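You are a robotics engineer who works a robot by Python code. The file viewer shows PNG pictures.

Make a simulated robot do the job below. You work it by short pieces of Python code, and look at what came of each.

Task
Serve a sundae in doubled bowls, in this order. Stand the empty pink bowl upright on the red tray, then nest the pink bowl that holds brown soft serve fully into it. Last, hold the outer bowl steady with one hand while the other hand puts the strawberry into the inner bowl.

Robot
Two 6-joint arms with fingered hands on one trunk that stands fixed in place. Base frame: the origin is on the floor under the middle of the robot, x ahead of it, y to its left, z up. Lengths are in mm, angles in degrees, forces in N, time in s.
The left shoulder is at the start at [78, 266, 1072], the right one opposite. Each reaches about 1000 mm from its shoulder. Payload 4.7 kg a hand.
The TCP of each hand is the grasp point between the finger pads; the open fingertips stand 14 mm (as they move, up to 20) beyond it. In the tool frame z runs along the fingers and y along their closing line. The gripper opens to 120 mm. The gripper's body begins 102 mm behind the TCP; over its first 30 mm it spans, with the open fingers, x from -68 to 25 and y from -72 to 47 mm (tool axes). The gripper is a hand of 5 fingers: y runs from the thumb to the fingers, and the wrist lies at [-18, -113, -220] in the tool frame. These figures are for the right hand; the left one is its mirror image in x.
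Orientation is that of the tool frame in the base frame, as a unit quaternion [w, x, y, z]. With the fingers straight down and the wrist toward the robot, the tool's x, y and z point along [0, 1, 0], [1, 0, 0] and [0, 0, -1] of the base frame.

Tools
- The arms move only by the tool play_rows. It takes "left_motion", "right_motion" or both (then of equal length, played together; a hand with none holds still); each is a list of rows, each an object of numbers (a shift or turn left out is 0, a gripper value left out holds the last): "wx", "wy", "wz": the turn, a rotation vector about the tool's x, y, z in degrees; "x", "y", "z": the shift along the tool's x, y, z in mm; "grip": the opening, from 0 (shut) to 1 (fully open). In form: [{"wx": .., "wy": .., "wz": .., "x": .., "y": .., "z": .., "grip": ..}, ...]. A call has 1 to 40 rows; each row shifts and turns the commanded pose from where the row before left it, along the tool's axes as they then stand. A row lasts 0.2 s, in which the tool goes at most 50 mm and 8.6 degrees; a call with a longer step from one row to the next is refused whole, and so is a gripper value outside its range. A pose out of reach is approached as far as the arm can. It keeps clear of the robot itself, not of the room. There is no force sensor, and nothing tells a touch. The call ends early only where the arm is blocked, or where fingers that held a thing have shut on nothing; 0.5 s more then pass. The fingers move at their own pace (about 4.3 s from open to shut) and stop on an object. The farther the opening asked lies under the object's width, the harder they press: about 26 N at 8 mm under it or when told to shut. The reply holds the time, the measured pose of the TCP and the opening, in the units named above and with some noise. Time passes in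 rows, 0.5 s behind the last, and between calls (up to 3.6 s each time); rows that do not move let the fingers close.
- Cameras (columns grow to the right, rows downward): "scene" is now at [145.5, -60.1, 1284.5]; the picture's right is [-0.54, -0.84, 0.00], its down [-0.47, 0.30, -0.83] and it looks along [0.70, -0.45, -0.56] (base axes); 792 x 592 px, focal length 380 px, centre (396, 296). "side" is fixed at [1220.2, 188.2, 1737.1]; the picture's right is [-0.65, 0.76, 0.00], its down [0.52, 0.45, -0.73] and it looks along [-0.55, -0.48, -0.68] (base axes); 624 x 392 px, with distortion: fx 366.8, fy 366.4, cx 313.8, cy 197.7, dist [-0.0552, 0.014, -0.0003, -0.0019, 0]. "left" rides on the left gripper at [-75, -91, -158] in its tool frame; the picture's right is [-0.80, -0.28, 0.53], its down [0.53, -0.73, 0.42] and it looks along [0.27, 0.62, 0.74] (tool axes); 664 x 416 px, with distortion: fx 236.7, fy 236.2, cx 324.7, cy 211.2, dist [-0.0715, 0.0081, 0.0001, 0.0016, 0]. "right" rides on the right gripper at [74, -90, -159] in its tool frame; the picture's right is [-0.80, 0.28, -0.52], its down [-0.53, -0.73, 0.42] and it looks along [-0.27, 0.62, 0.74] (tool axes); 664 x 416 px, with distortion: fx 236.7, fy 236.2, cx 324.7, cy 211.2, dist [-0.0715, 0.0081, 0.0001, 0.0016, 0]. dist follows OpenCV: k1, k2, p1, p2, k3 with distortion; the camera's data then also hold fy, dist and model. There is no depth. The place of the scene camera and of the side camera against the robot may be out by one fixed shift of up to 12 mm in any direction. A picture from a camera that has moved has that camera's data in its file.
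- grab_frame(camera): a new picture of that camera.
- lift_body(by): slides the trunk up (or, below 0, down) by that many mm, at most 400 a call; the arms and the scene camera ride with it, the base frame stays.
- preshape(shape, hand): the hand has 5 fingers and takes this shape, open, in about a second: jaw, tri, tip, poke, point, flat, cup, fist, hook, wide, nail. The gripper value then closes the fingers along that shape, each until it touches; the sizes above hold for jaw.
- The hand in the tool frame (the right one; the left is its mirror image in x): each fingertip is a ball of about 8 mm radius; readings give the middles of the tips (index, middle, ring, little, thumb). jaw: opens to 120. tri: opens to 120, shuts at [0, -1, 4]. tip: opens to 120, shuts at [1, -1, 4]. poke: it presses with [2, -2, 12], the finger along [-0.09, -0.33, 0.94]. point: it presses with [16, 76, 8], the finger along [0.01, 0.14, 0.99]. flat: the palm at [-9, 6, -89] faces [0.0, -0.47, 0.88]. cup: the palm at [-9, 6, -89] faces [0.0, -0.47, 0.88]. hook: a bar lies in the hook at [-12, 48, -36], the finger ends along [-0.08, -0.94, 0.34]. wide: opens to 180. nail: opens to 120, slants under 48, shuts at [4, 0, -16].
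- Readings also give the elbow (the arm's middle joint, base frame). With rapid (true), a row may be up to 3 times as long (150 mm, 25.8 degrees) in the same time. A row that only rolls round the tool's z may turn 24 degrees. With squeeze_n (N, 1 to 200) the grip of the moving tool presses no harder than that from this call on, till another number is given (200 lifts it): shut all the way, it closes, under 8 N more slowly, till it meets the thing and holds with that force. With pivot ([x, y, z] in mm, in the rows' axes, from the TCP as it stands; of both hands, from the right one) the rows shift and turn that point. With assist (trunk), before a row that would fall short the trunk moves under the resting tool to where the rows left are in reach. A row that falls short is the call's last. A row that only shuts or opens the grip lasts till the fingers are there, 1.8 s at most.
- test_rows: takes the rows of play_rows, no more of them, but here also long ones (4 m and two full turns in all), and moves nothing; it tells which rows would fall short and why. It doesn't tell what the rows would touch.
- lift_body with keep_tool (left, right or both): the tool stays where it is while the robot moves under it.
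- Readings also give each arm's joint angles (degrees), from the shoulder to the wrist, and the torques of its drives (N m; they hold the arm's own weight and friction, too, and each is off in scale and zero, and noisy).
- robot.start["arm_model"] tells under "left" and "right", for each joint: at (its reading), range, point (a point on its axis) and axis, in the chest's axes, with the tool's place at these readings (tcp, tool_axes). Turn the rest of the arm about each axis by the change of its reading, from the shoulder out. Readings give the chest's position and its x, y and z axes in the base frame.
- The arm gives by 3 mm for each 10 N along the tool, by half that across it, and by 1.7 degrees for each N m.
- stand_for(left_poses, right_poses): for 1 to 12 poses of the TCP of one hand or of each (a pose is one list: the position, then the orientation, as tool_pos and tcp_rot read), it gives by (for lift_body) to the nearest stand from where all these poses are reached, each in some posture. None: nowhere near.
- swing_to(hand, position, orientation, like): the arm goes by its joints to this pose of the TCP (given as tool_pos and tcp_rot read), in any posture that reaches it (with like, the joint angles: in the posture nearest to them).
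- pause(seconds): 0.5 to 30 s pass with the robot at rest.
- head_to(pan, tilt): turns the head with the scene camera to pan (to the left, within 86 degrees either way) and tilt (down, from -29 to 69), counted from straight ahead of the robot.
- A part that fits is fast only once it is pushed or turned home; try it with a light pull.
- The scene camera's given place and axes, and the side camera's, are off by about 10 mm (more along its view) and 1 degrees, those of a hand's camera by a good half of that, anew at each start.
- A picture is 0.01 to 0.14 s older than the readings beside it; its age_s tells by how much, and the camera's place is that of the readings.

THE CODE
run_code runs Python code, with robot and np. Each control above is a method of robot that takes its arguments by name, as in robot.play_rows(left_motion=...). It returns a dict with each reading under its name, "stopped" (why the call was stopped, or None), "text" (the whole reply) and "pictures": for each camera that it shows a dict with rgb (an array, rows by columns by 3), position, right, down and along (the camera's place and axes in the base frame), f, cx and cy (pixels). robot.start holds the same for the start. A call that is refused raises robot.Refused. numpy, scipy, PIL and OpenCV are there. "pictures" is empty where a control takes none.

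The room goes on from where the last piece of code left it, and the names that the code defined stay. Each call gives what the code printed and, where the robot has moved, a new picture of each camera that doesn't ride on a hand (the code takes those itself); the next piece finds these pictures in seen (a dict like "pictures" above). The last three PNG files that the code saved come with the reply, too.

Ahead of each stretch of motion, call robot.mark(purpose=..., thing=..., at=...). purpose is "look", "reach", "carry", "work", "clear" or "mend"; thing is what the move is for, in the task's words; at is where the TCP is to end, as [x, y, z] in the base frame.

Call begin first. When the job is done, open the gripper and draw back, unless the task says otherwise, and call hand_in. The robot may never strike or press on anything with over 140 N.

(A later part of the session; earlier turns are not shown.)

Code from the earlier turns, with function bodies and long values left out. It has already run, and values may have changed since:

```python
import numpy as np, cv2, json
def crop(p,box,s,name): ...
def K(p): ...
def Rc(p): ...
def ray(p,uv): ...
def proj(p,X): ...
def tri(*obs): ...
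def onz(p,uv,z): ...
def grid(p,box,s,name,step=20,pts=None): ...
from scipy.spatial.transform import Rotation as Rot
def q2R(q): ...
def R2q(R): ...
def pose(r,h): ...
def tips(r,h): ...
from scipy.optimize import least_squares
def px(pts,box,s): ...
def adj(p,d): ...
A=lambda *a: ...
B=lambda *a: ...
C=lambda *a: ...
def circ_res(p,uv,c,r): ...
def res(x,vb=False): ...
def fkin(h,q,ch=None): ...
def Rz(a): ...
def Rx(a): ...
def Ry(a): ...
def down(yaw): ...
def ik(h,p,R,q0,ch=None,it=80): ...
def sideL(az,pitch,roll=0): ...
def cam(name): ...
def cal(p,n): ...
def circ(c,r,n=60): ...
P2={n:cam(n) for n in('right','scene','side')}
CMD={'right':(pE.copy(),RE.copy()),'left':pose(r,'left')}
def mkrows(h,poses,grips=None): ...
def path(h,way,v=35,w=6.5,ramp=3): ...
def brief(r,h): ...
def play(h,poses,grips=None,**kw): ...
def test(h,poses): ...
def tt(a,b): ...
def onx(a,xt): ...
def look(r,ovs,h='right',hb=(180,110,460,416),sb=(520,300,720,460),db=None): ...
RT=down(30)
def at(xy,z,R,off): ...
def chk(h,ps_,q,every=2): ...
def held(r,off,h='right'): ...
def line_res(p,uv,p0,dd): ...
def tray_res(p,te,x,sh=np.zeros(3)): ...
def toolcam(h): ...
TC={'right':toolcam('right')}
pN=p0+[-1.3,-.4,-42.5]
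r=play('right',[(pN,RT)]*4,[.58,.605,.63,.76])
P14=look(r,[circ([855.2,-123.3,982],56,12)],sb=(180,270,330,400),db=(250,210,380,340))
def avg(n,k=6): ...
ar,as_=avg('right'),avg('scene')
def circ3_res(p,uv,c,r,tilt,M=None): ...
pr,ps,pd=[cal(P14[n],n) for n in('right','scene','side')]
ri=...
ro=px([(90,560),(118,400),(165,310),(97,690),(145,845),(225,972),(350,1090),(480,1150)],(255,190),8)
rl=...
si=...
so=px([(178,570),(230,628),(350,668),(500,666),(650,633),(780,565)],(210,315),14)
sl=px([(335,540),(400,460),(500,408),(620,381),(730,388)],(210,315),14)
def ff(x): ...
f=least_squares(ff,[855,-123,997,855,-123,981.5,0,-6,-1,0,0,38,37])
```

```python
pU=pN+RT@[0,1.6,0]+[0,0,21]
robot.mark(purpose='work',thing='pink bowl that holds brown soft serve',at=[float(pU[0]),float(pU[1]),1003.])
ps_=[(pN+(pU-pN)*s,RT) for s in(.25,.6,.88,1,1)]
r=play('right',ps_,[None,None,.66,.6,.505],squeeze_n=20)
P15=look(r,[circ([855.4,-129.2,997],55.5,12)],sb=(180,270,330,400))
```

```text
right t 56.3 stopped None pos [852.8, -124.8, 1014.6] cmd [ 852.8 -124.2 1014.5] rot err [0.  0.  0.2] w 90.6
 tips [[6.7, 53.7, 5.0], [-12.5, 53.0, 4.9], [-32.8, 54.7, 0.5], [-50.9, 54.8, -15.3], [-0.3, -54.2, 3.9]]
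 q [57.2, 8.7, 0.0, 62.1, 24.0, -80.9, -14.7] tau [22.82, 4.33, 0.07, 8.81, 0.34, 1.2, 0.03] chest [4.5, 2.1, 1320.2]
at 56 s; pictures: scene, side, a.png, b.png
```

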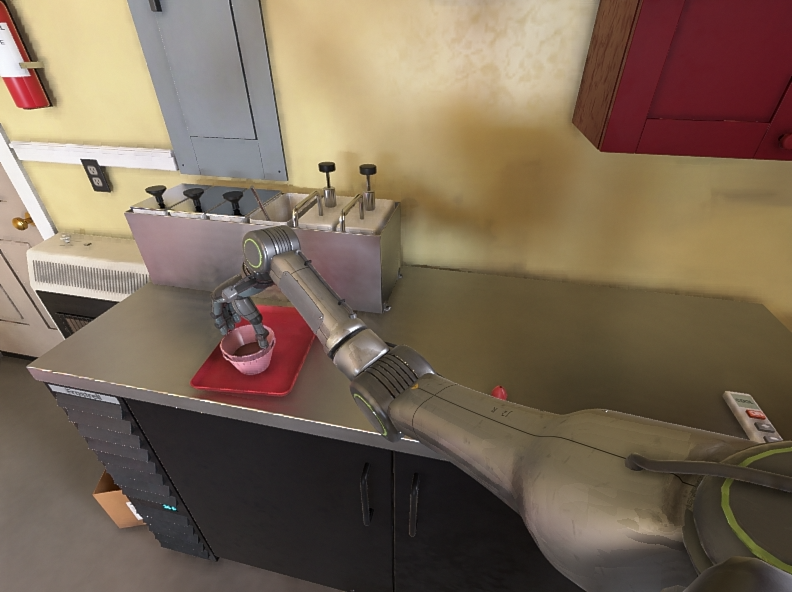

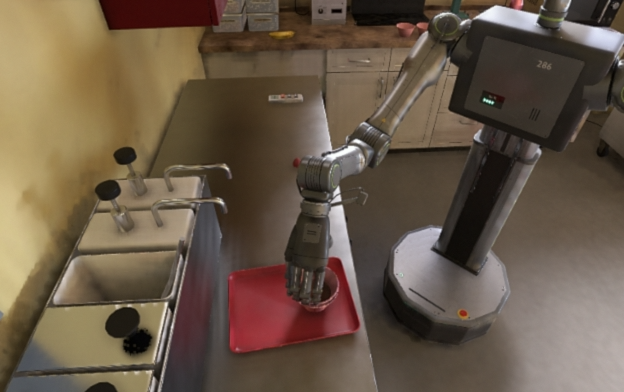

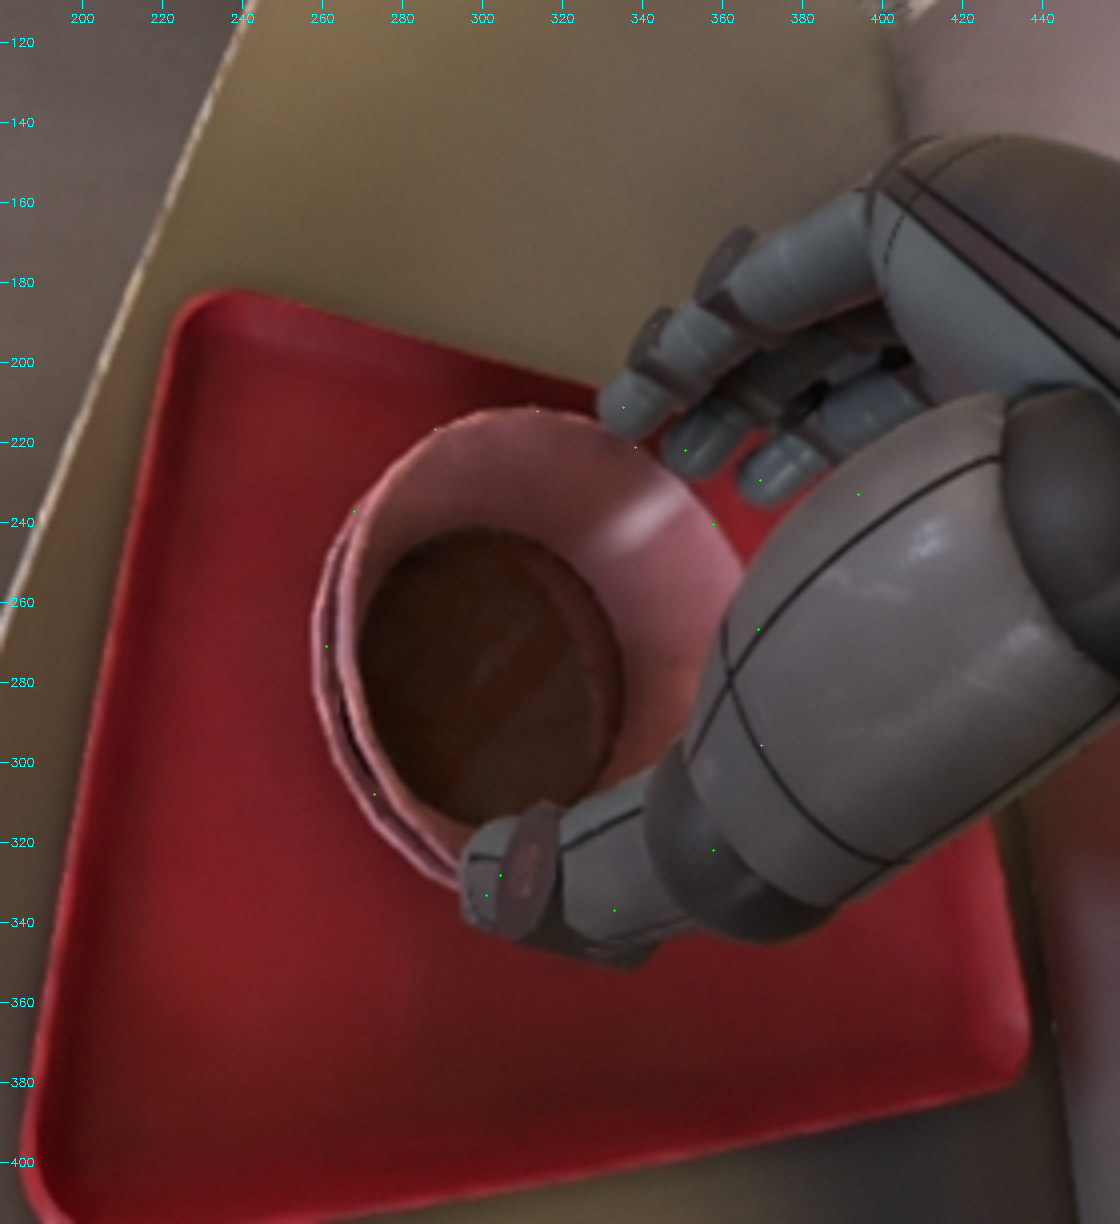

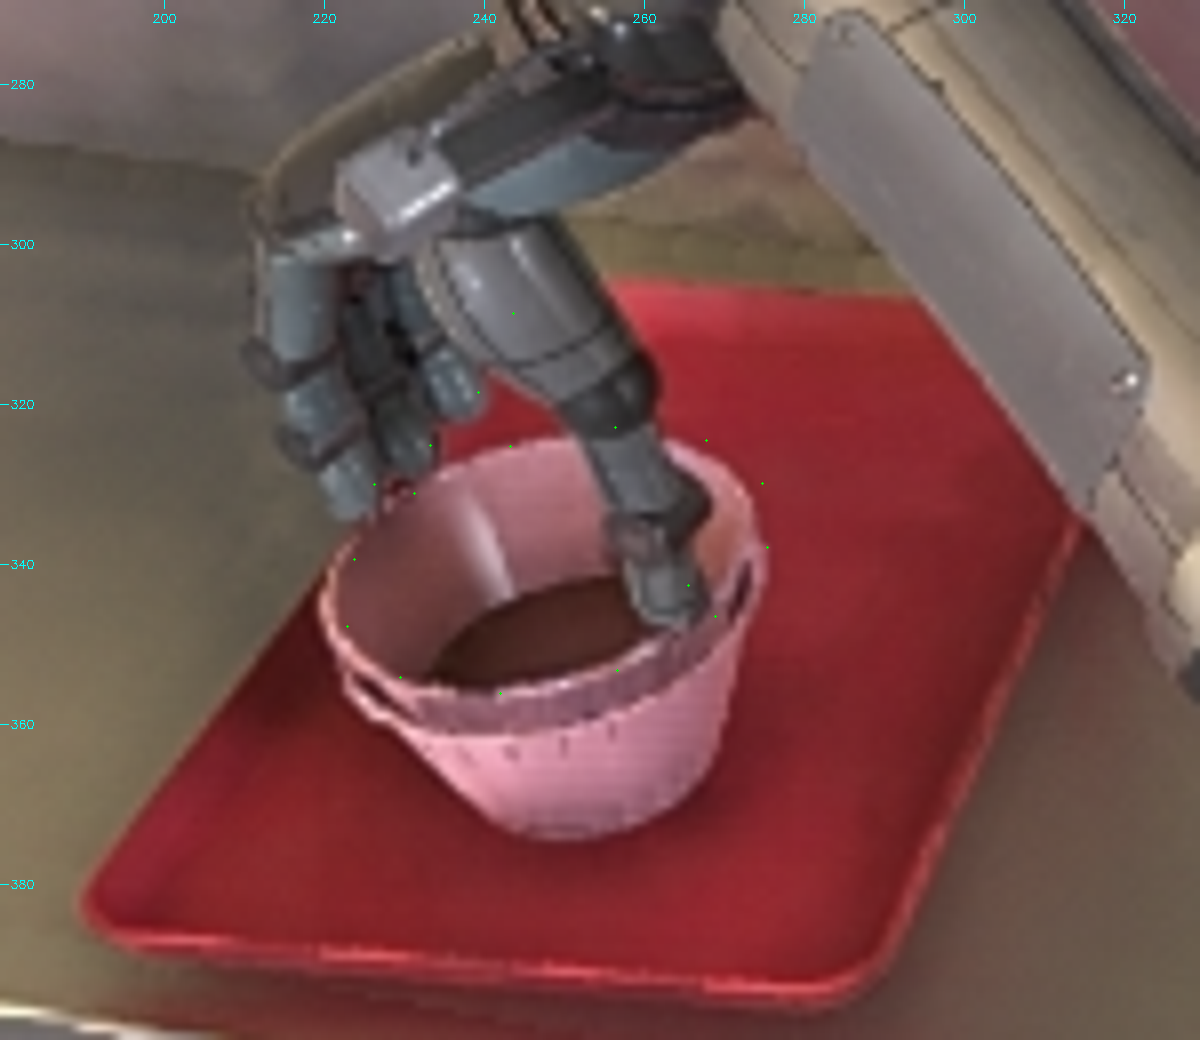

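```python
ps_=[(np.r_[pU[:2]+[-.3,-.3],z],RT) for z in(1012,1009.5,1007.5,1005.5,1004,1003)]
r=play('right',ps_)
P16=look(r,[circ([855.4,-129.2,997],55.5,12)],sb=(180,270,330,400))
```

```text
right t 57.9 stopped None pos [853.1, -125.0, 1008.6] cmd [ 852.5 -124.5 1003. ] rot err [-0.  -0.3  0.1] w 91.1
 tips [[8.0, 53.7, 5.6], [-12.7, 53.8, 3.4], [-32.8, 54.7, 0.5], [-50.9, 54.8, -15.3], [0.2, -54.8, 2.5]]
 q [56.8, 8.5, 0.0, 61.7, 23.7, -79.8, -15.1] tau [18.65, 3.81, 0.32, 5.62, 0.29, 0.37, -0.05] chest [3.9, 1.9, 1319.5]
at 58 s; pictures: scene, side, a.png, b.png
```

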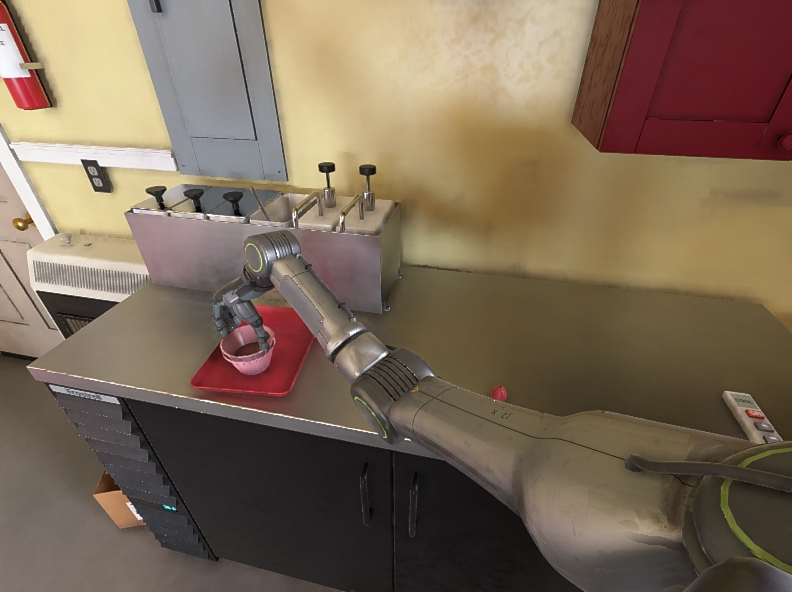

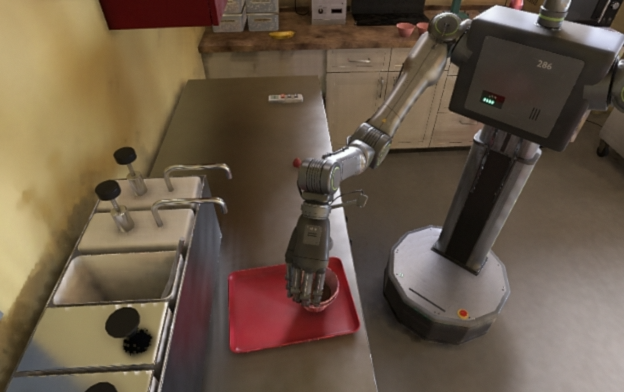

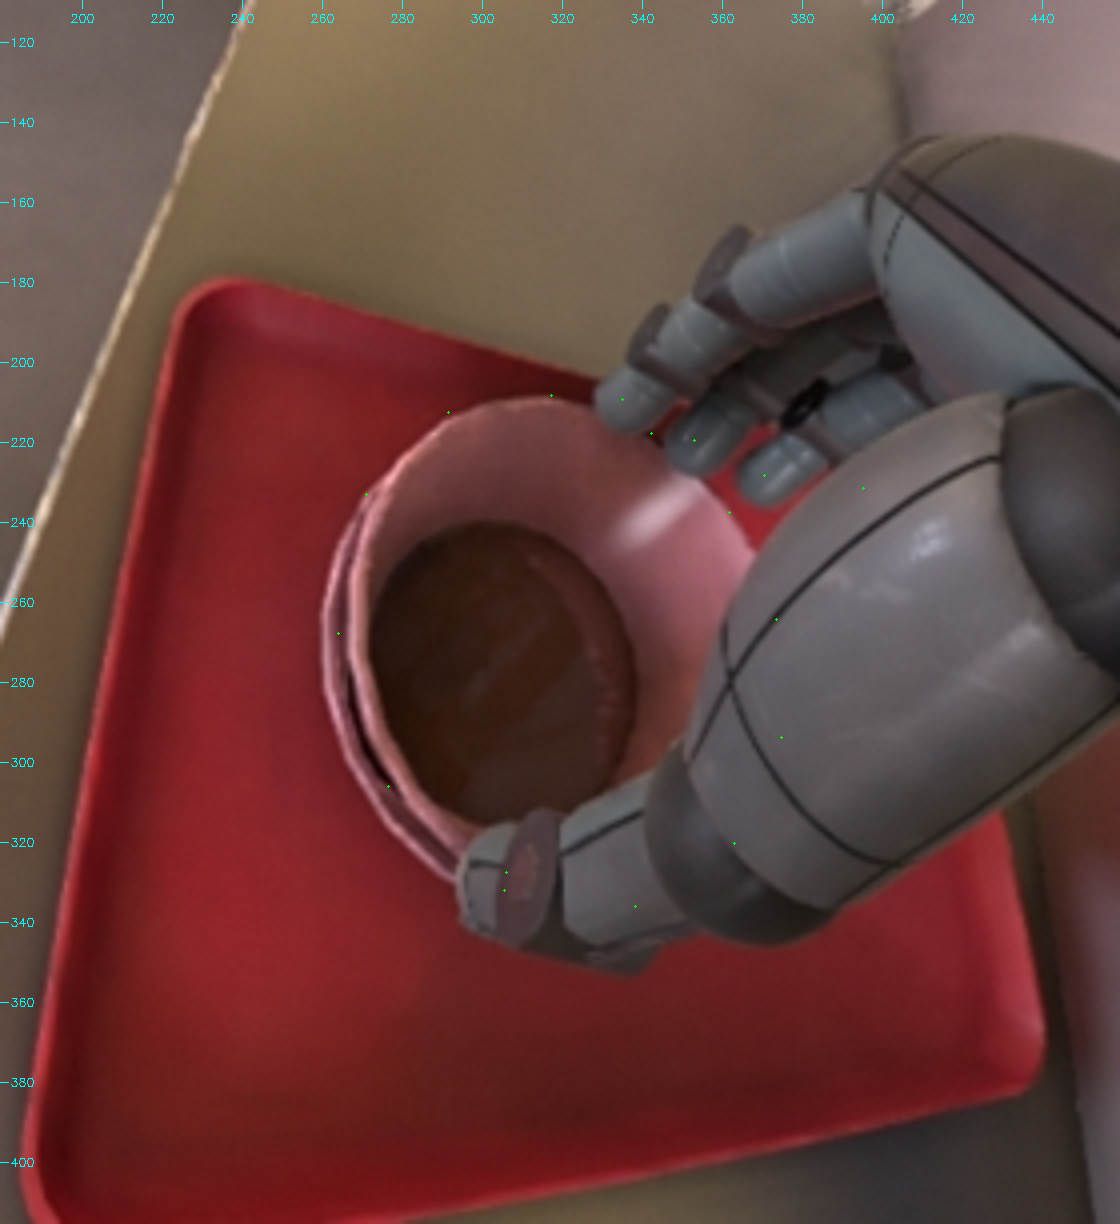

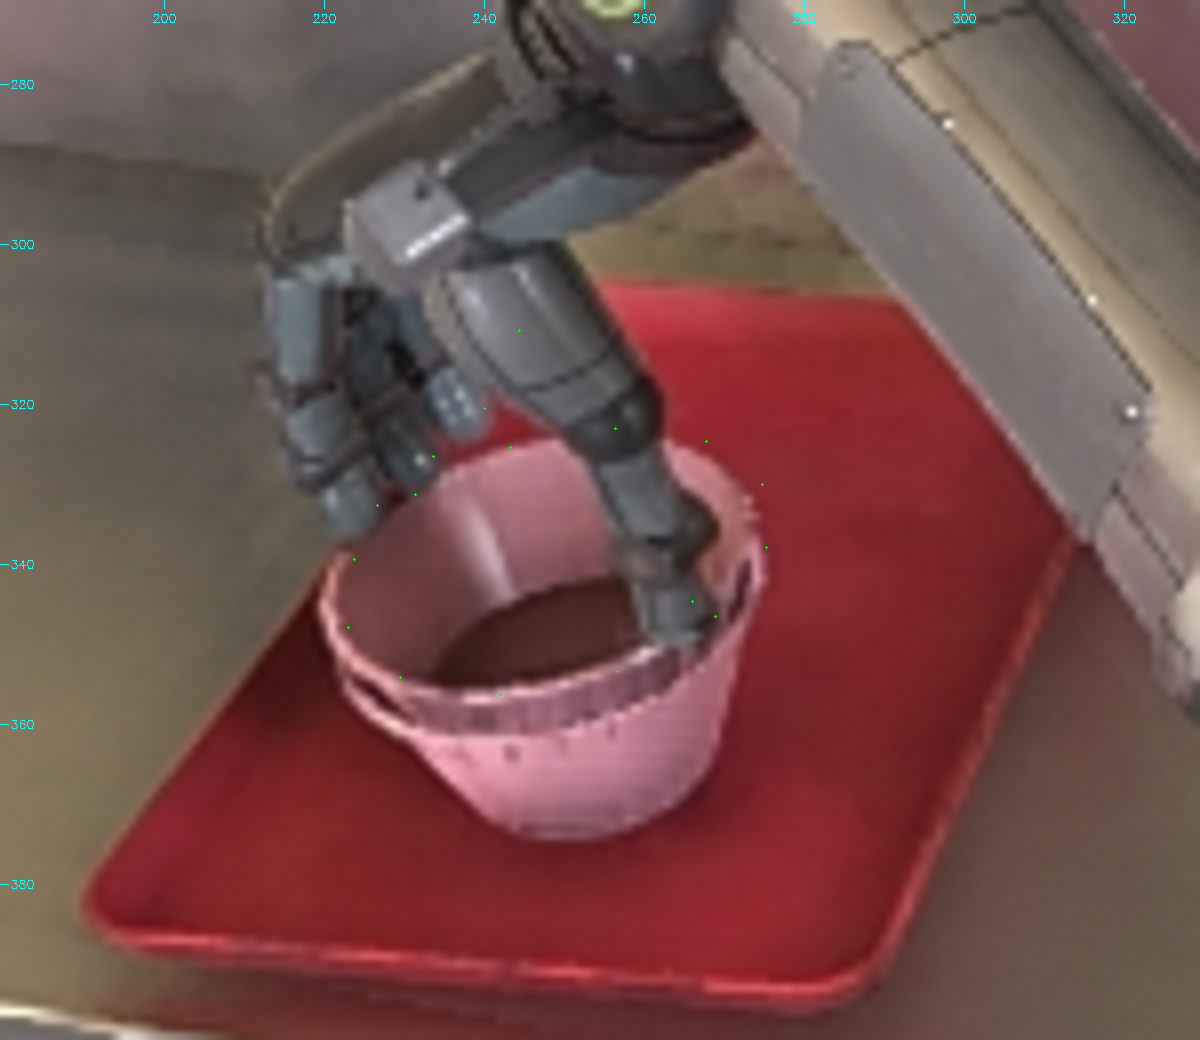

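```python
SB=np.array([490.,-525.3]);RS=down(45)
p0=CMD['right'][0];pS=np.r_[SB,982]
ps_=path('right',[(p0+[0,0,18],RT),(p0+[-25,-28,40],down(31)),(pS+[35,38,26],down(44)),(pS,RS)],v=42,ramp=4)
chk('right',ps_,np.array(r['right_joint angles']),4);t=test('right',ps_)
if 'every row' in t['text']:
    robot.mark(purpose='reach',thing='strawberry',at=[float(SB[0]),float(SB[1]),935.])
    r=play('right',ps_)
    r=robot.preshape(shape='tri',hand='right');brief(r,'right')
P17=look(r,[circ([*SB,930],15,12)],sb=(430,290,580,430),db=(250,100,350,200))
```

```text
0 [ 852. -125. 1011.] [ 57.   8.   0.  60.  24. -79. -15.] err 0 mg 31 dq 1.2 elb [ 461. -261. 1121.]
4 [ 786. -199. 1042.] [ 49.  16.   0.  81.  32. -93. -14.] err 0 mg 22 dq 6.4 elb [ 431. -332. 1084.]
8 [ 677. -319. 1035.] [ 35.  33.   0. 100.  52. -96. -13.] err 0 mg 19 dq 5.6 elb [ 346. -471. 1057.]
12 [ 568. -440. 1018.] [ 17.  56.   0. 108.  75. -81. -18.] err 0 mg 34 dq 6.1 elb [ 206. -616. 1110.]
16 [ 494. -521.  985.] [  0.  71.   0. 106.  91. -64. -33.] err 0 mg 38 dq 2.7 elb [ 104. -672. 1184.]
17 [ 490. -525.  982.] [ -1.  71.   0. 106.  92. -63. -34.] err 0 mg 38 dq 1.0 elb [ 100. -673. 1187.]
every row is in reach
right fingertips at the last pose, as now bent (base frame): [[523.0, -482.0, 977.0], [538.0, -497.0, 978.0], [552.0, -510.0, 982.0], [565.0, -523.0, 998.0], [452.0, -565.0, 979.0]]
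right t 62.7 stopped None pos [489.3, -524.7, 982.1] cmd [ 490.  -525.3  982. ] rot err [0.  0.1 0.1] w 90.4
 tips [[7.0, 54.6, 4.8], [-12.7, 53.8, 3.4], [-32.8, 54.7, 0.5], [-50.9, 54.8, -15.3], [-0.5, -55.2, 4.2]]
 q [-1.1, 72.6, 0.0, 106.3, 92.8, -62.1, -34.2] tau [7.72, 16.41, 0.2, 3.11, 0.56, 0.92, 0.06] chest [2.9, -0.8, 1319.1]
right t 63.6 stopped None pos [489.4, -524.5, 982.2] cmd [ 490.  -525.3  982. ] rot err [0.  0.1 0.1] w 113.2
 tips [[10.7, 64.7, 4.8], [-9.4, 67.9, 3.5], [-29.5, -8.9, -60.7], [-42.6, -10.9, -65.9], [0.3, -68.6, 1.9]]
 q [-1.1, 72.6, 0.0, 106.3, 92.8, -62.1, -34.2] tau [7.44, 16.5, 0.04, 2.75, 0.58, 0.91, 0.03] chest [3.0, -0.8, 1319.1]
at 64 s; pictures: scene, side, a.png, b.png, c.png
```

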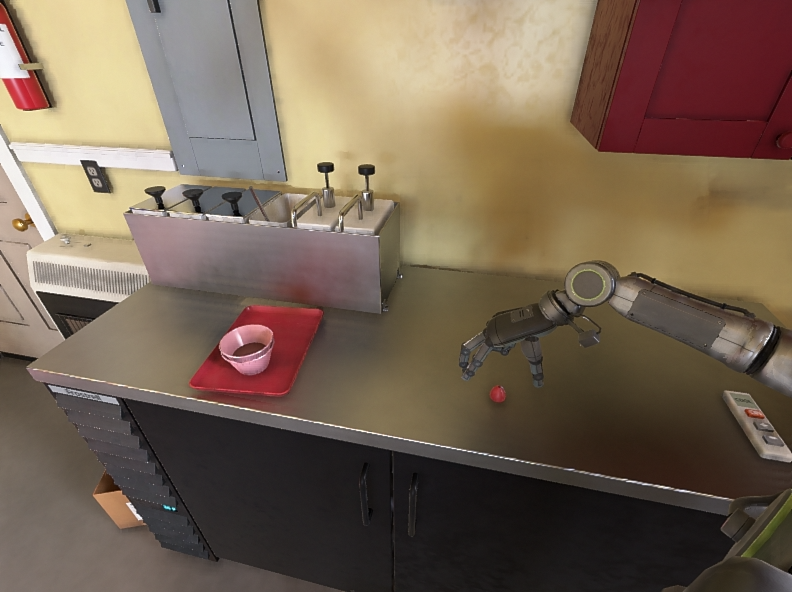

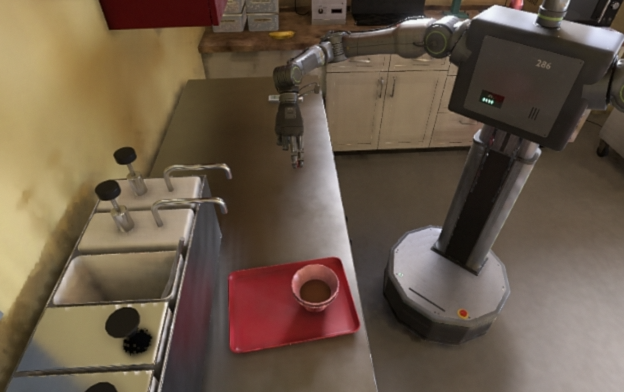

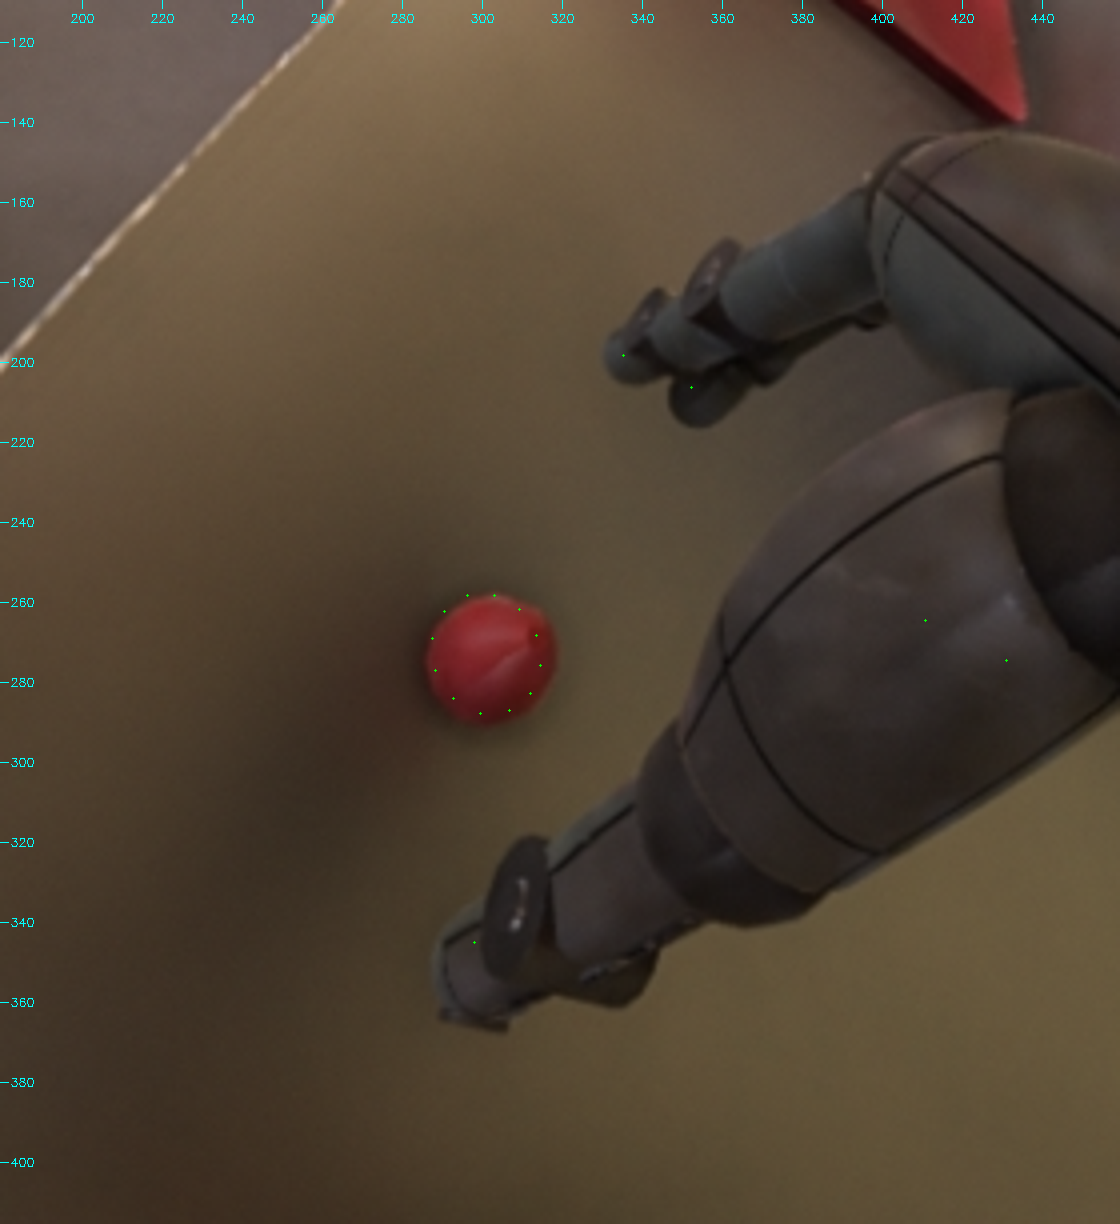

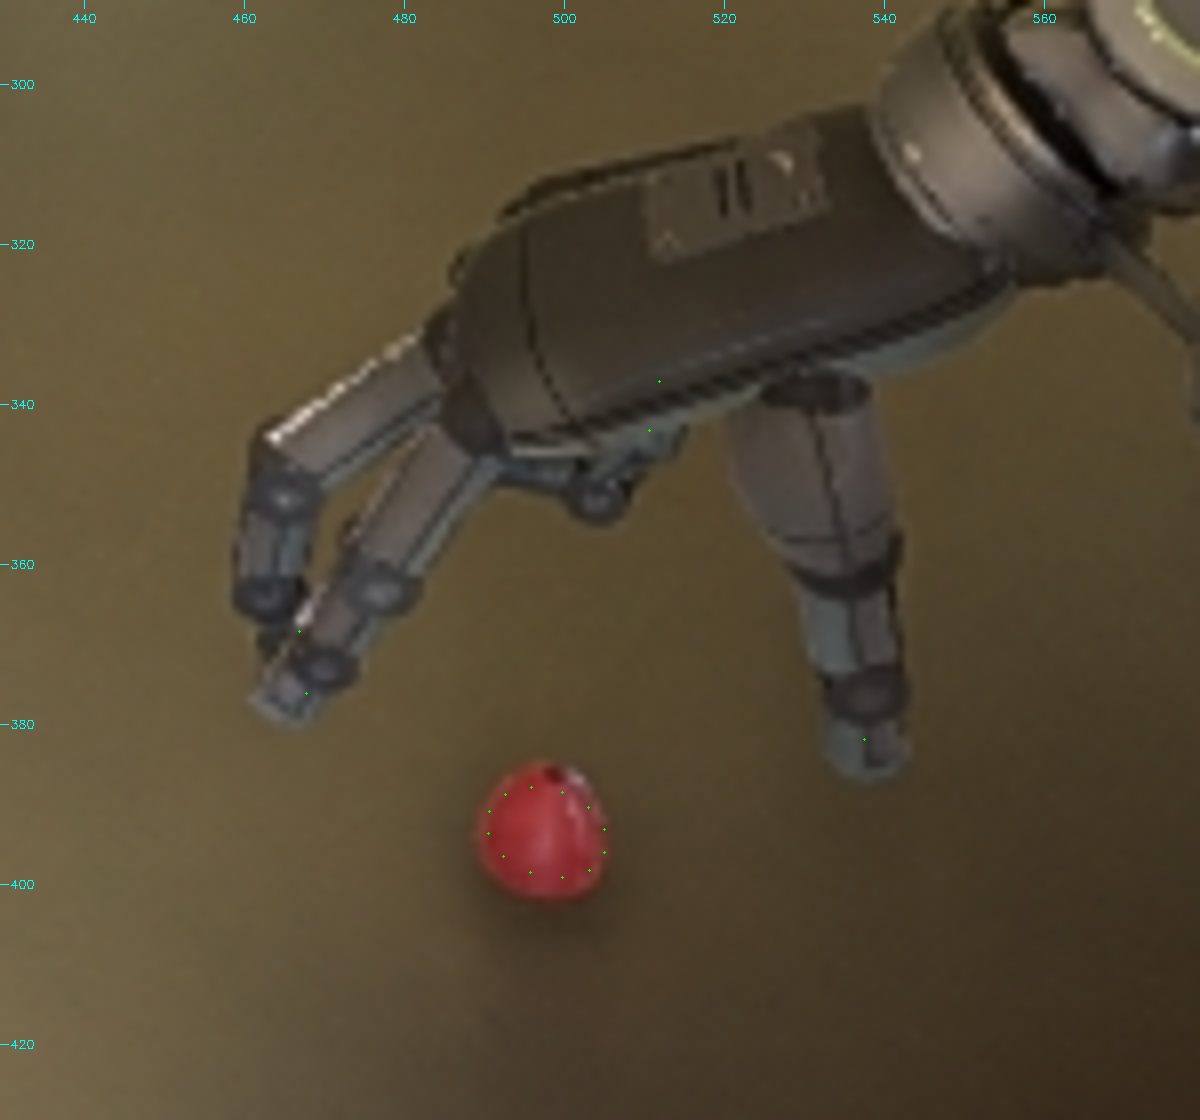

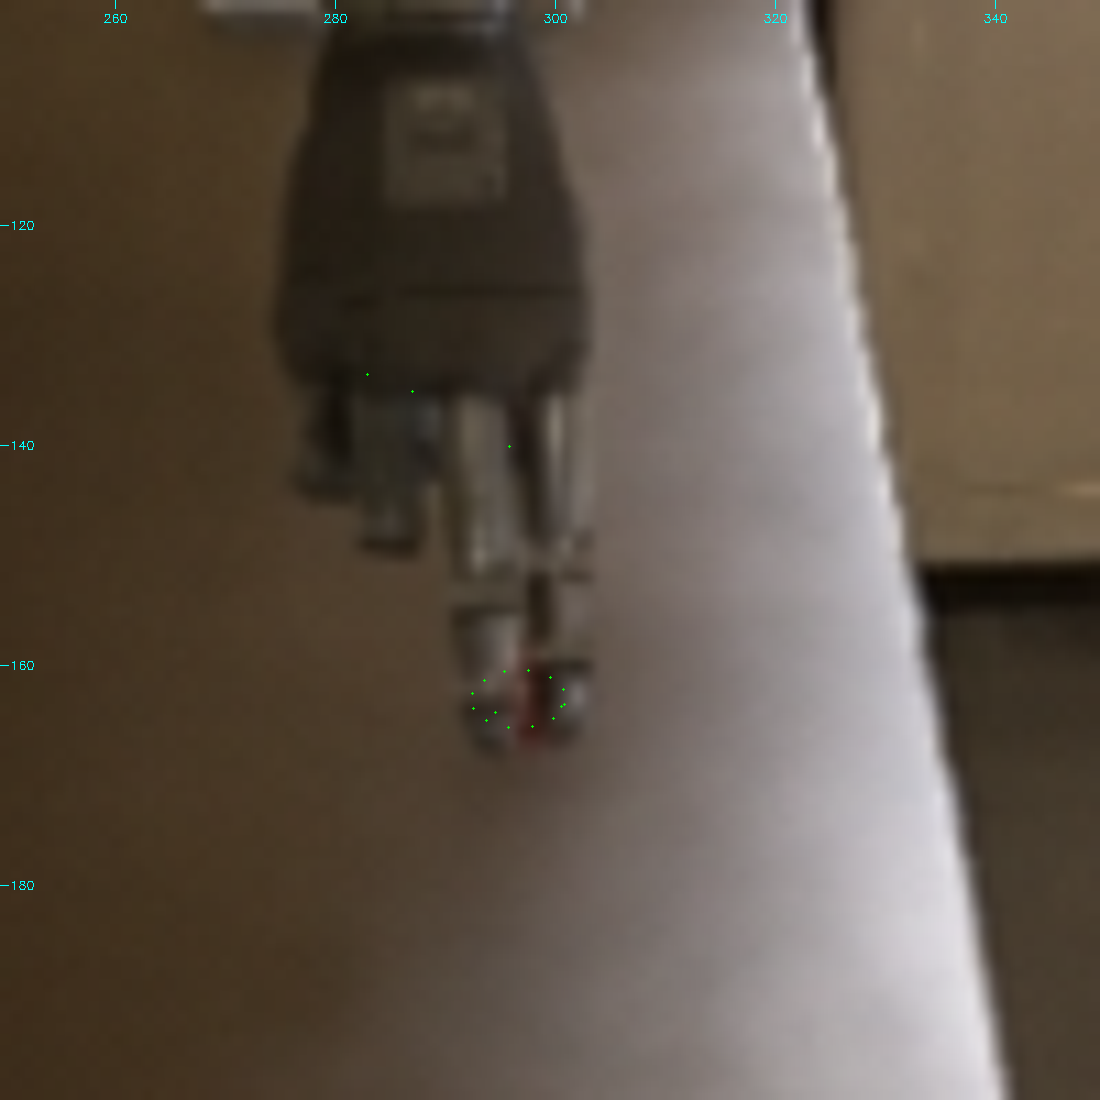

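```python
c=onz(TC['right'],px((488,659),(180,110),4),52.7);print(c)
p0=CMD['right'][0];pS1=p0+RS@[c[0]-.3,c[1]+.5,0];pS1[2]=942
ps_=path('right',[(pS1,RS)],v=5)
r=play('right',ps_,[.42]*len(ps_),squeeze_n=20)
P18=look(r,[circ([*SB,930],15,12)],sb=(430,310,580,430))
```

```text
[-0.14  0.92 52.7 ]
right t 66.3 stopped None pos [492.3, -524.9, 943.3] cmd [ 491.3 -524.6  942. ] rot err [0.2 0.2 0.2] w 51.4
 tips [[10.0, 34.0, 4.3], [-11.1, 33.9, 5.2], [-29.1, -8.9, -66.0], [-42.7, -10.7, -73.3], [-0.4, -34.5, 2.7]]
 q [-0.8, 66.7, 0.0, 103.9, 88.4, -63.8, -36.8] tau [7.61, 15.98, -0.03, 3.61, 0.56, 0.96, 0.04] chest [3.0, -0.7, 1319.1]
at 66 s; pictures: scene, side, a.png, b.png
```

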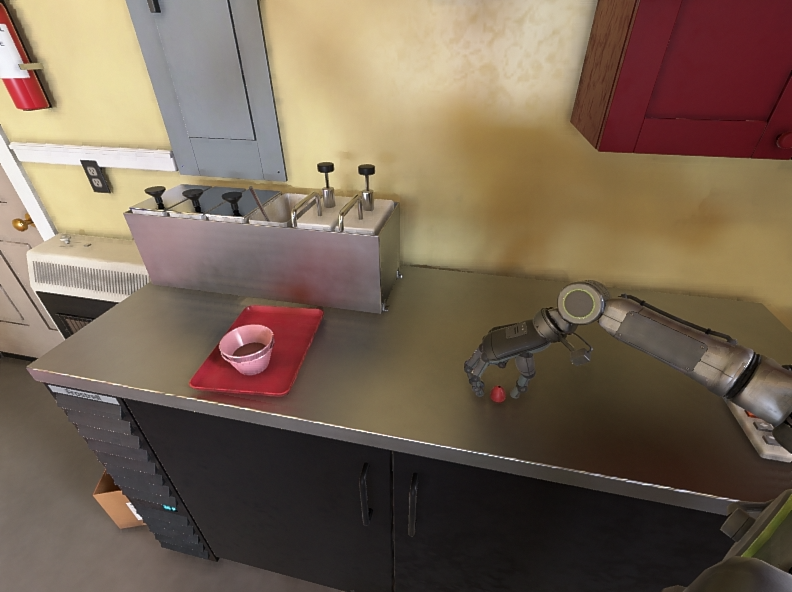

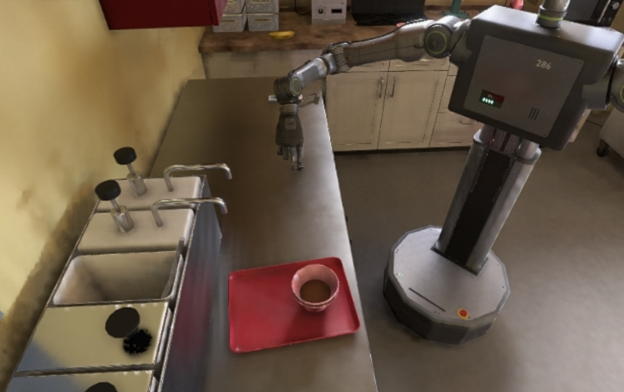

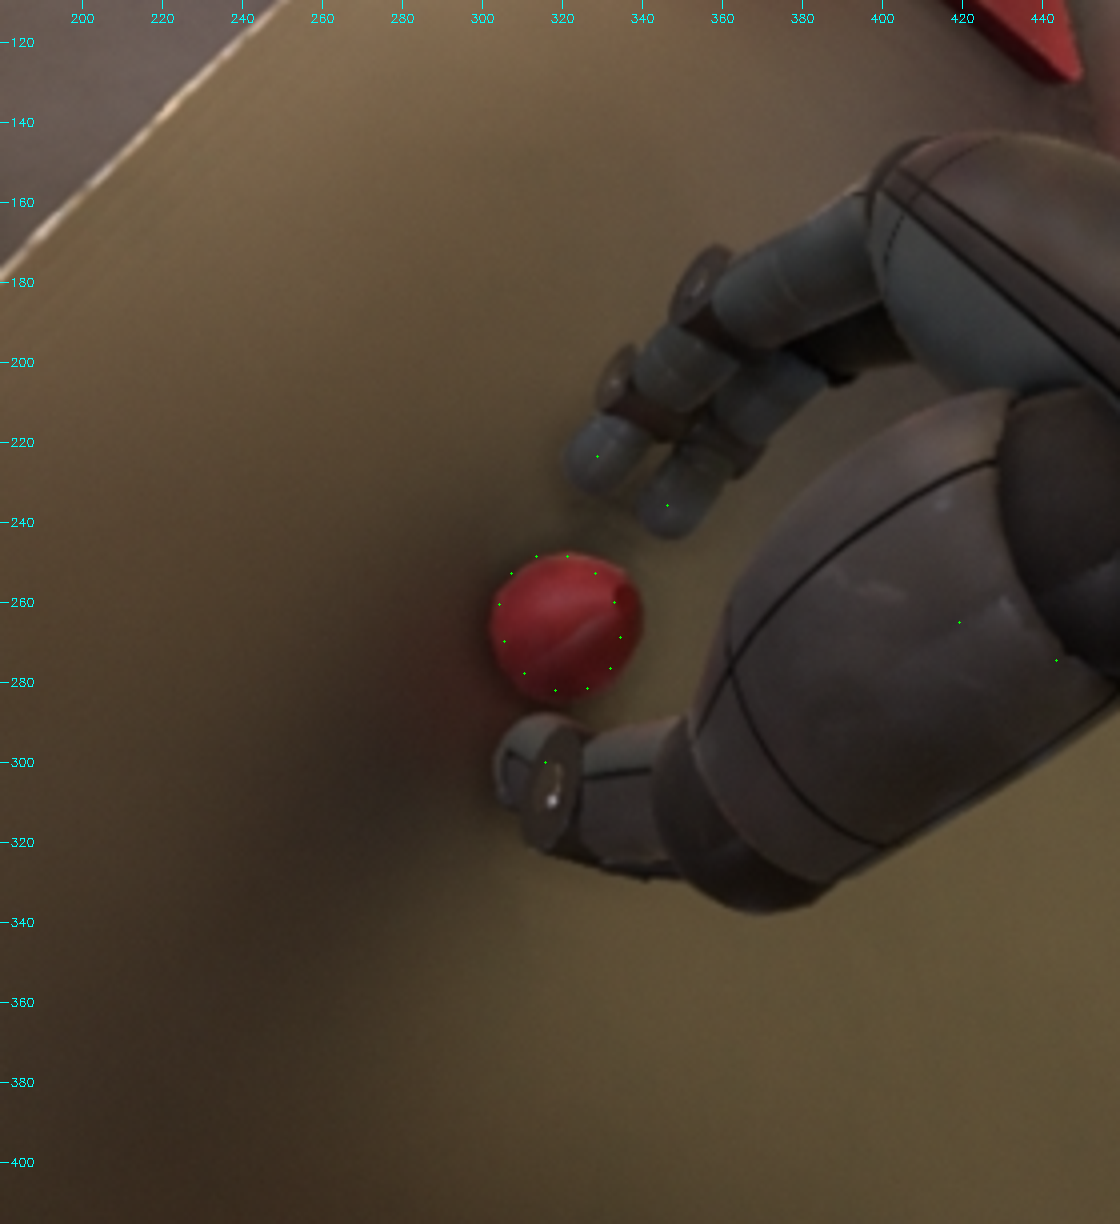

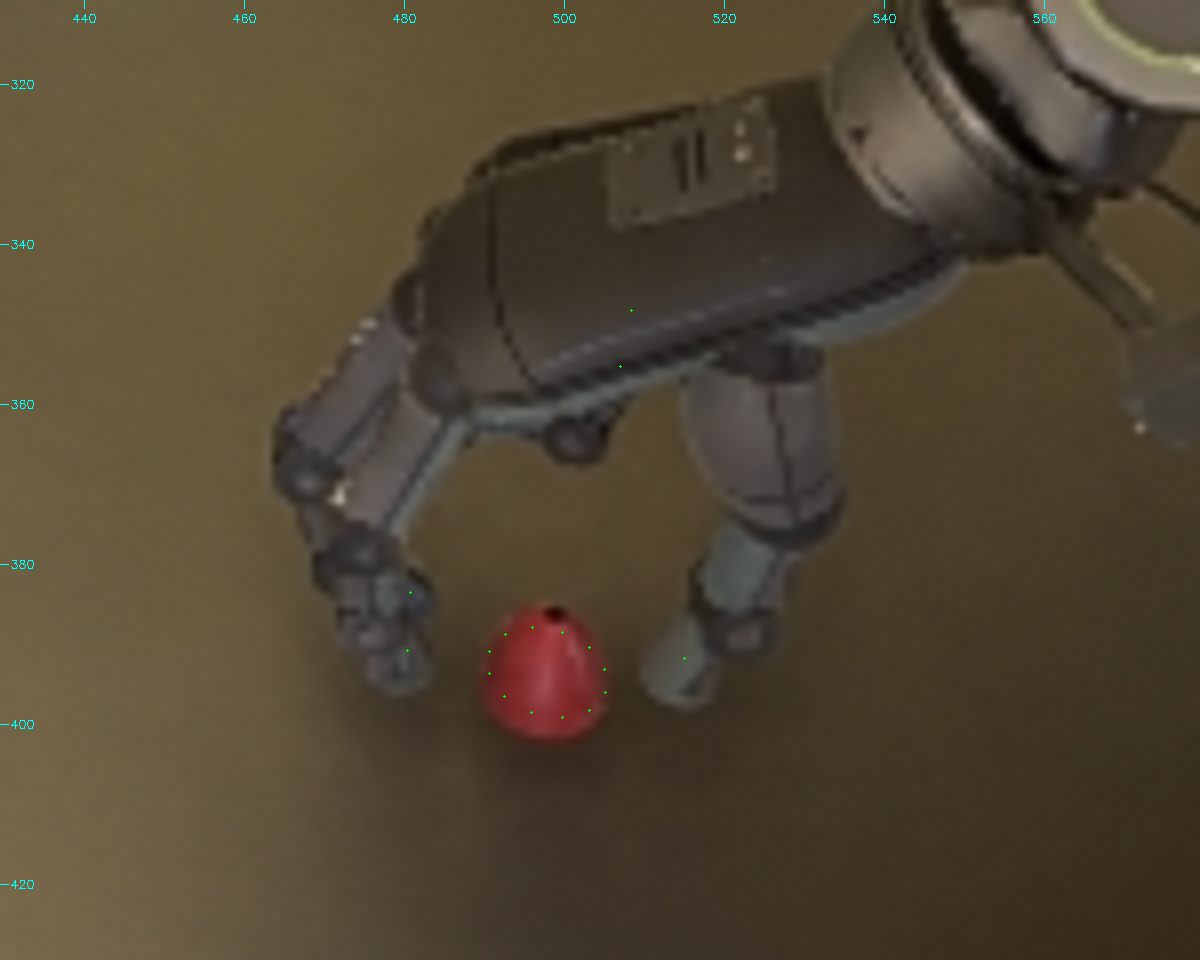

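```python
c=onz(TC['right'],px((561,628),(180,110),4),13.3);print(c)
p0=CMD['right'][0];pS2=p0+RS@[c[0]+.3,c[1]+.9,8.5]
ps_=[(p0+(pS2-p0)*s,RS) for s in(.3,.65,.9,1,1)]
r=play('right',ps_,[.38,None,None,.36,0.],squeeze_n=5)
P19=look(r,[circ([*SB,930],15,12)],sb=(430,310,580,430))
```

```text
[ 1.05 -2.08 13.3 ]
right t 69.1 stopped None pos [488.8, -523.7, 934.5] cmd [ 489.5 -524.5  933.5] rot err [0.1 0.2 0.2] w 24.2
 tips [[9.7, 16.8, 5.8], [-10.2, 19.5, 4.1], [-29.1, -8.7, -72.1], [-43.1, -9.1, -79.4], [0.3, -23.2, 3.3]]
 q [-1.3, 65.8, 0.0, 103.8, 87.6, -63.7, -37.2] tau [7.24, 15.71, -0.06, 3.8, 0.54, 0.91, 0.06] chest [2.8, -0.5, 1319.1]
at 69 s; pictures: scene, side, a.png, b.png
```

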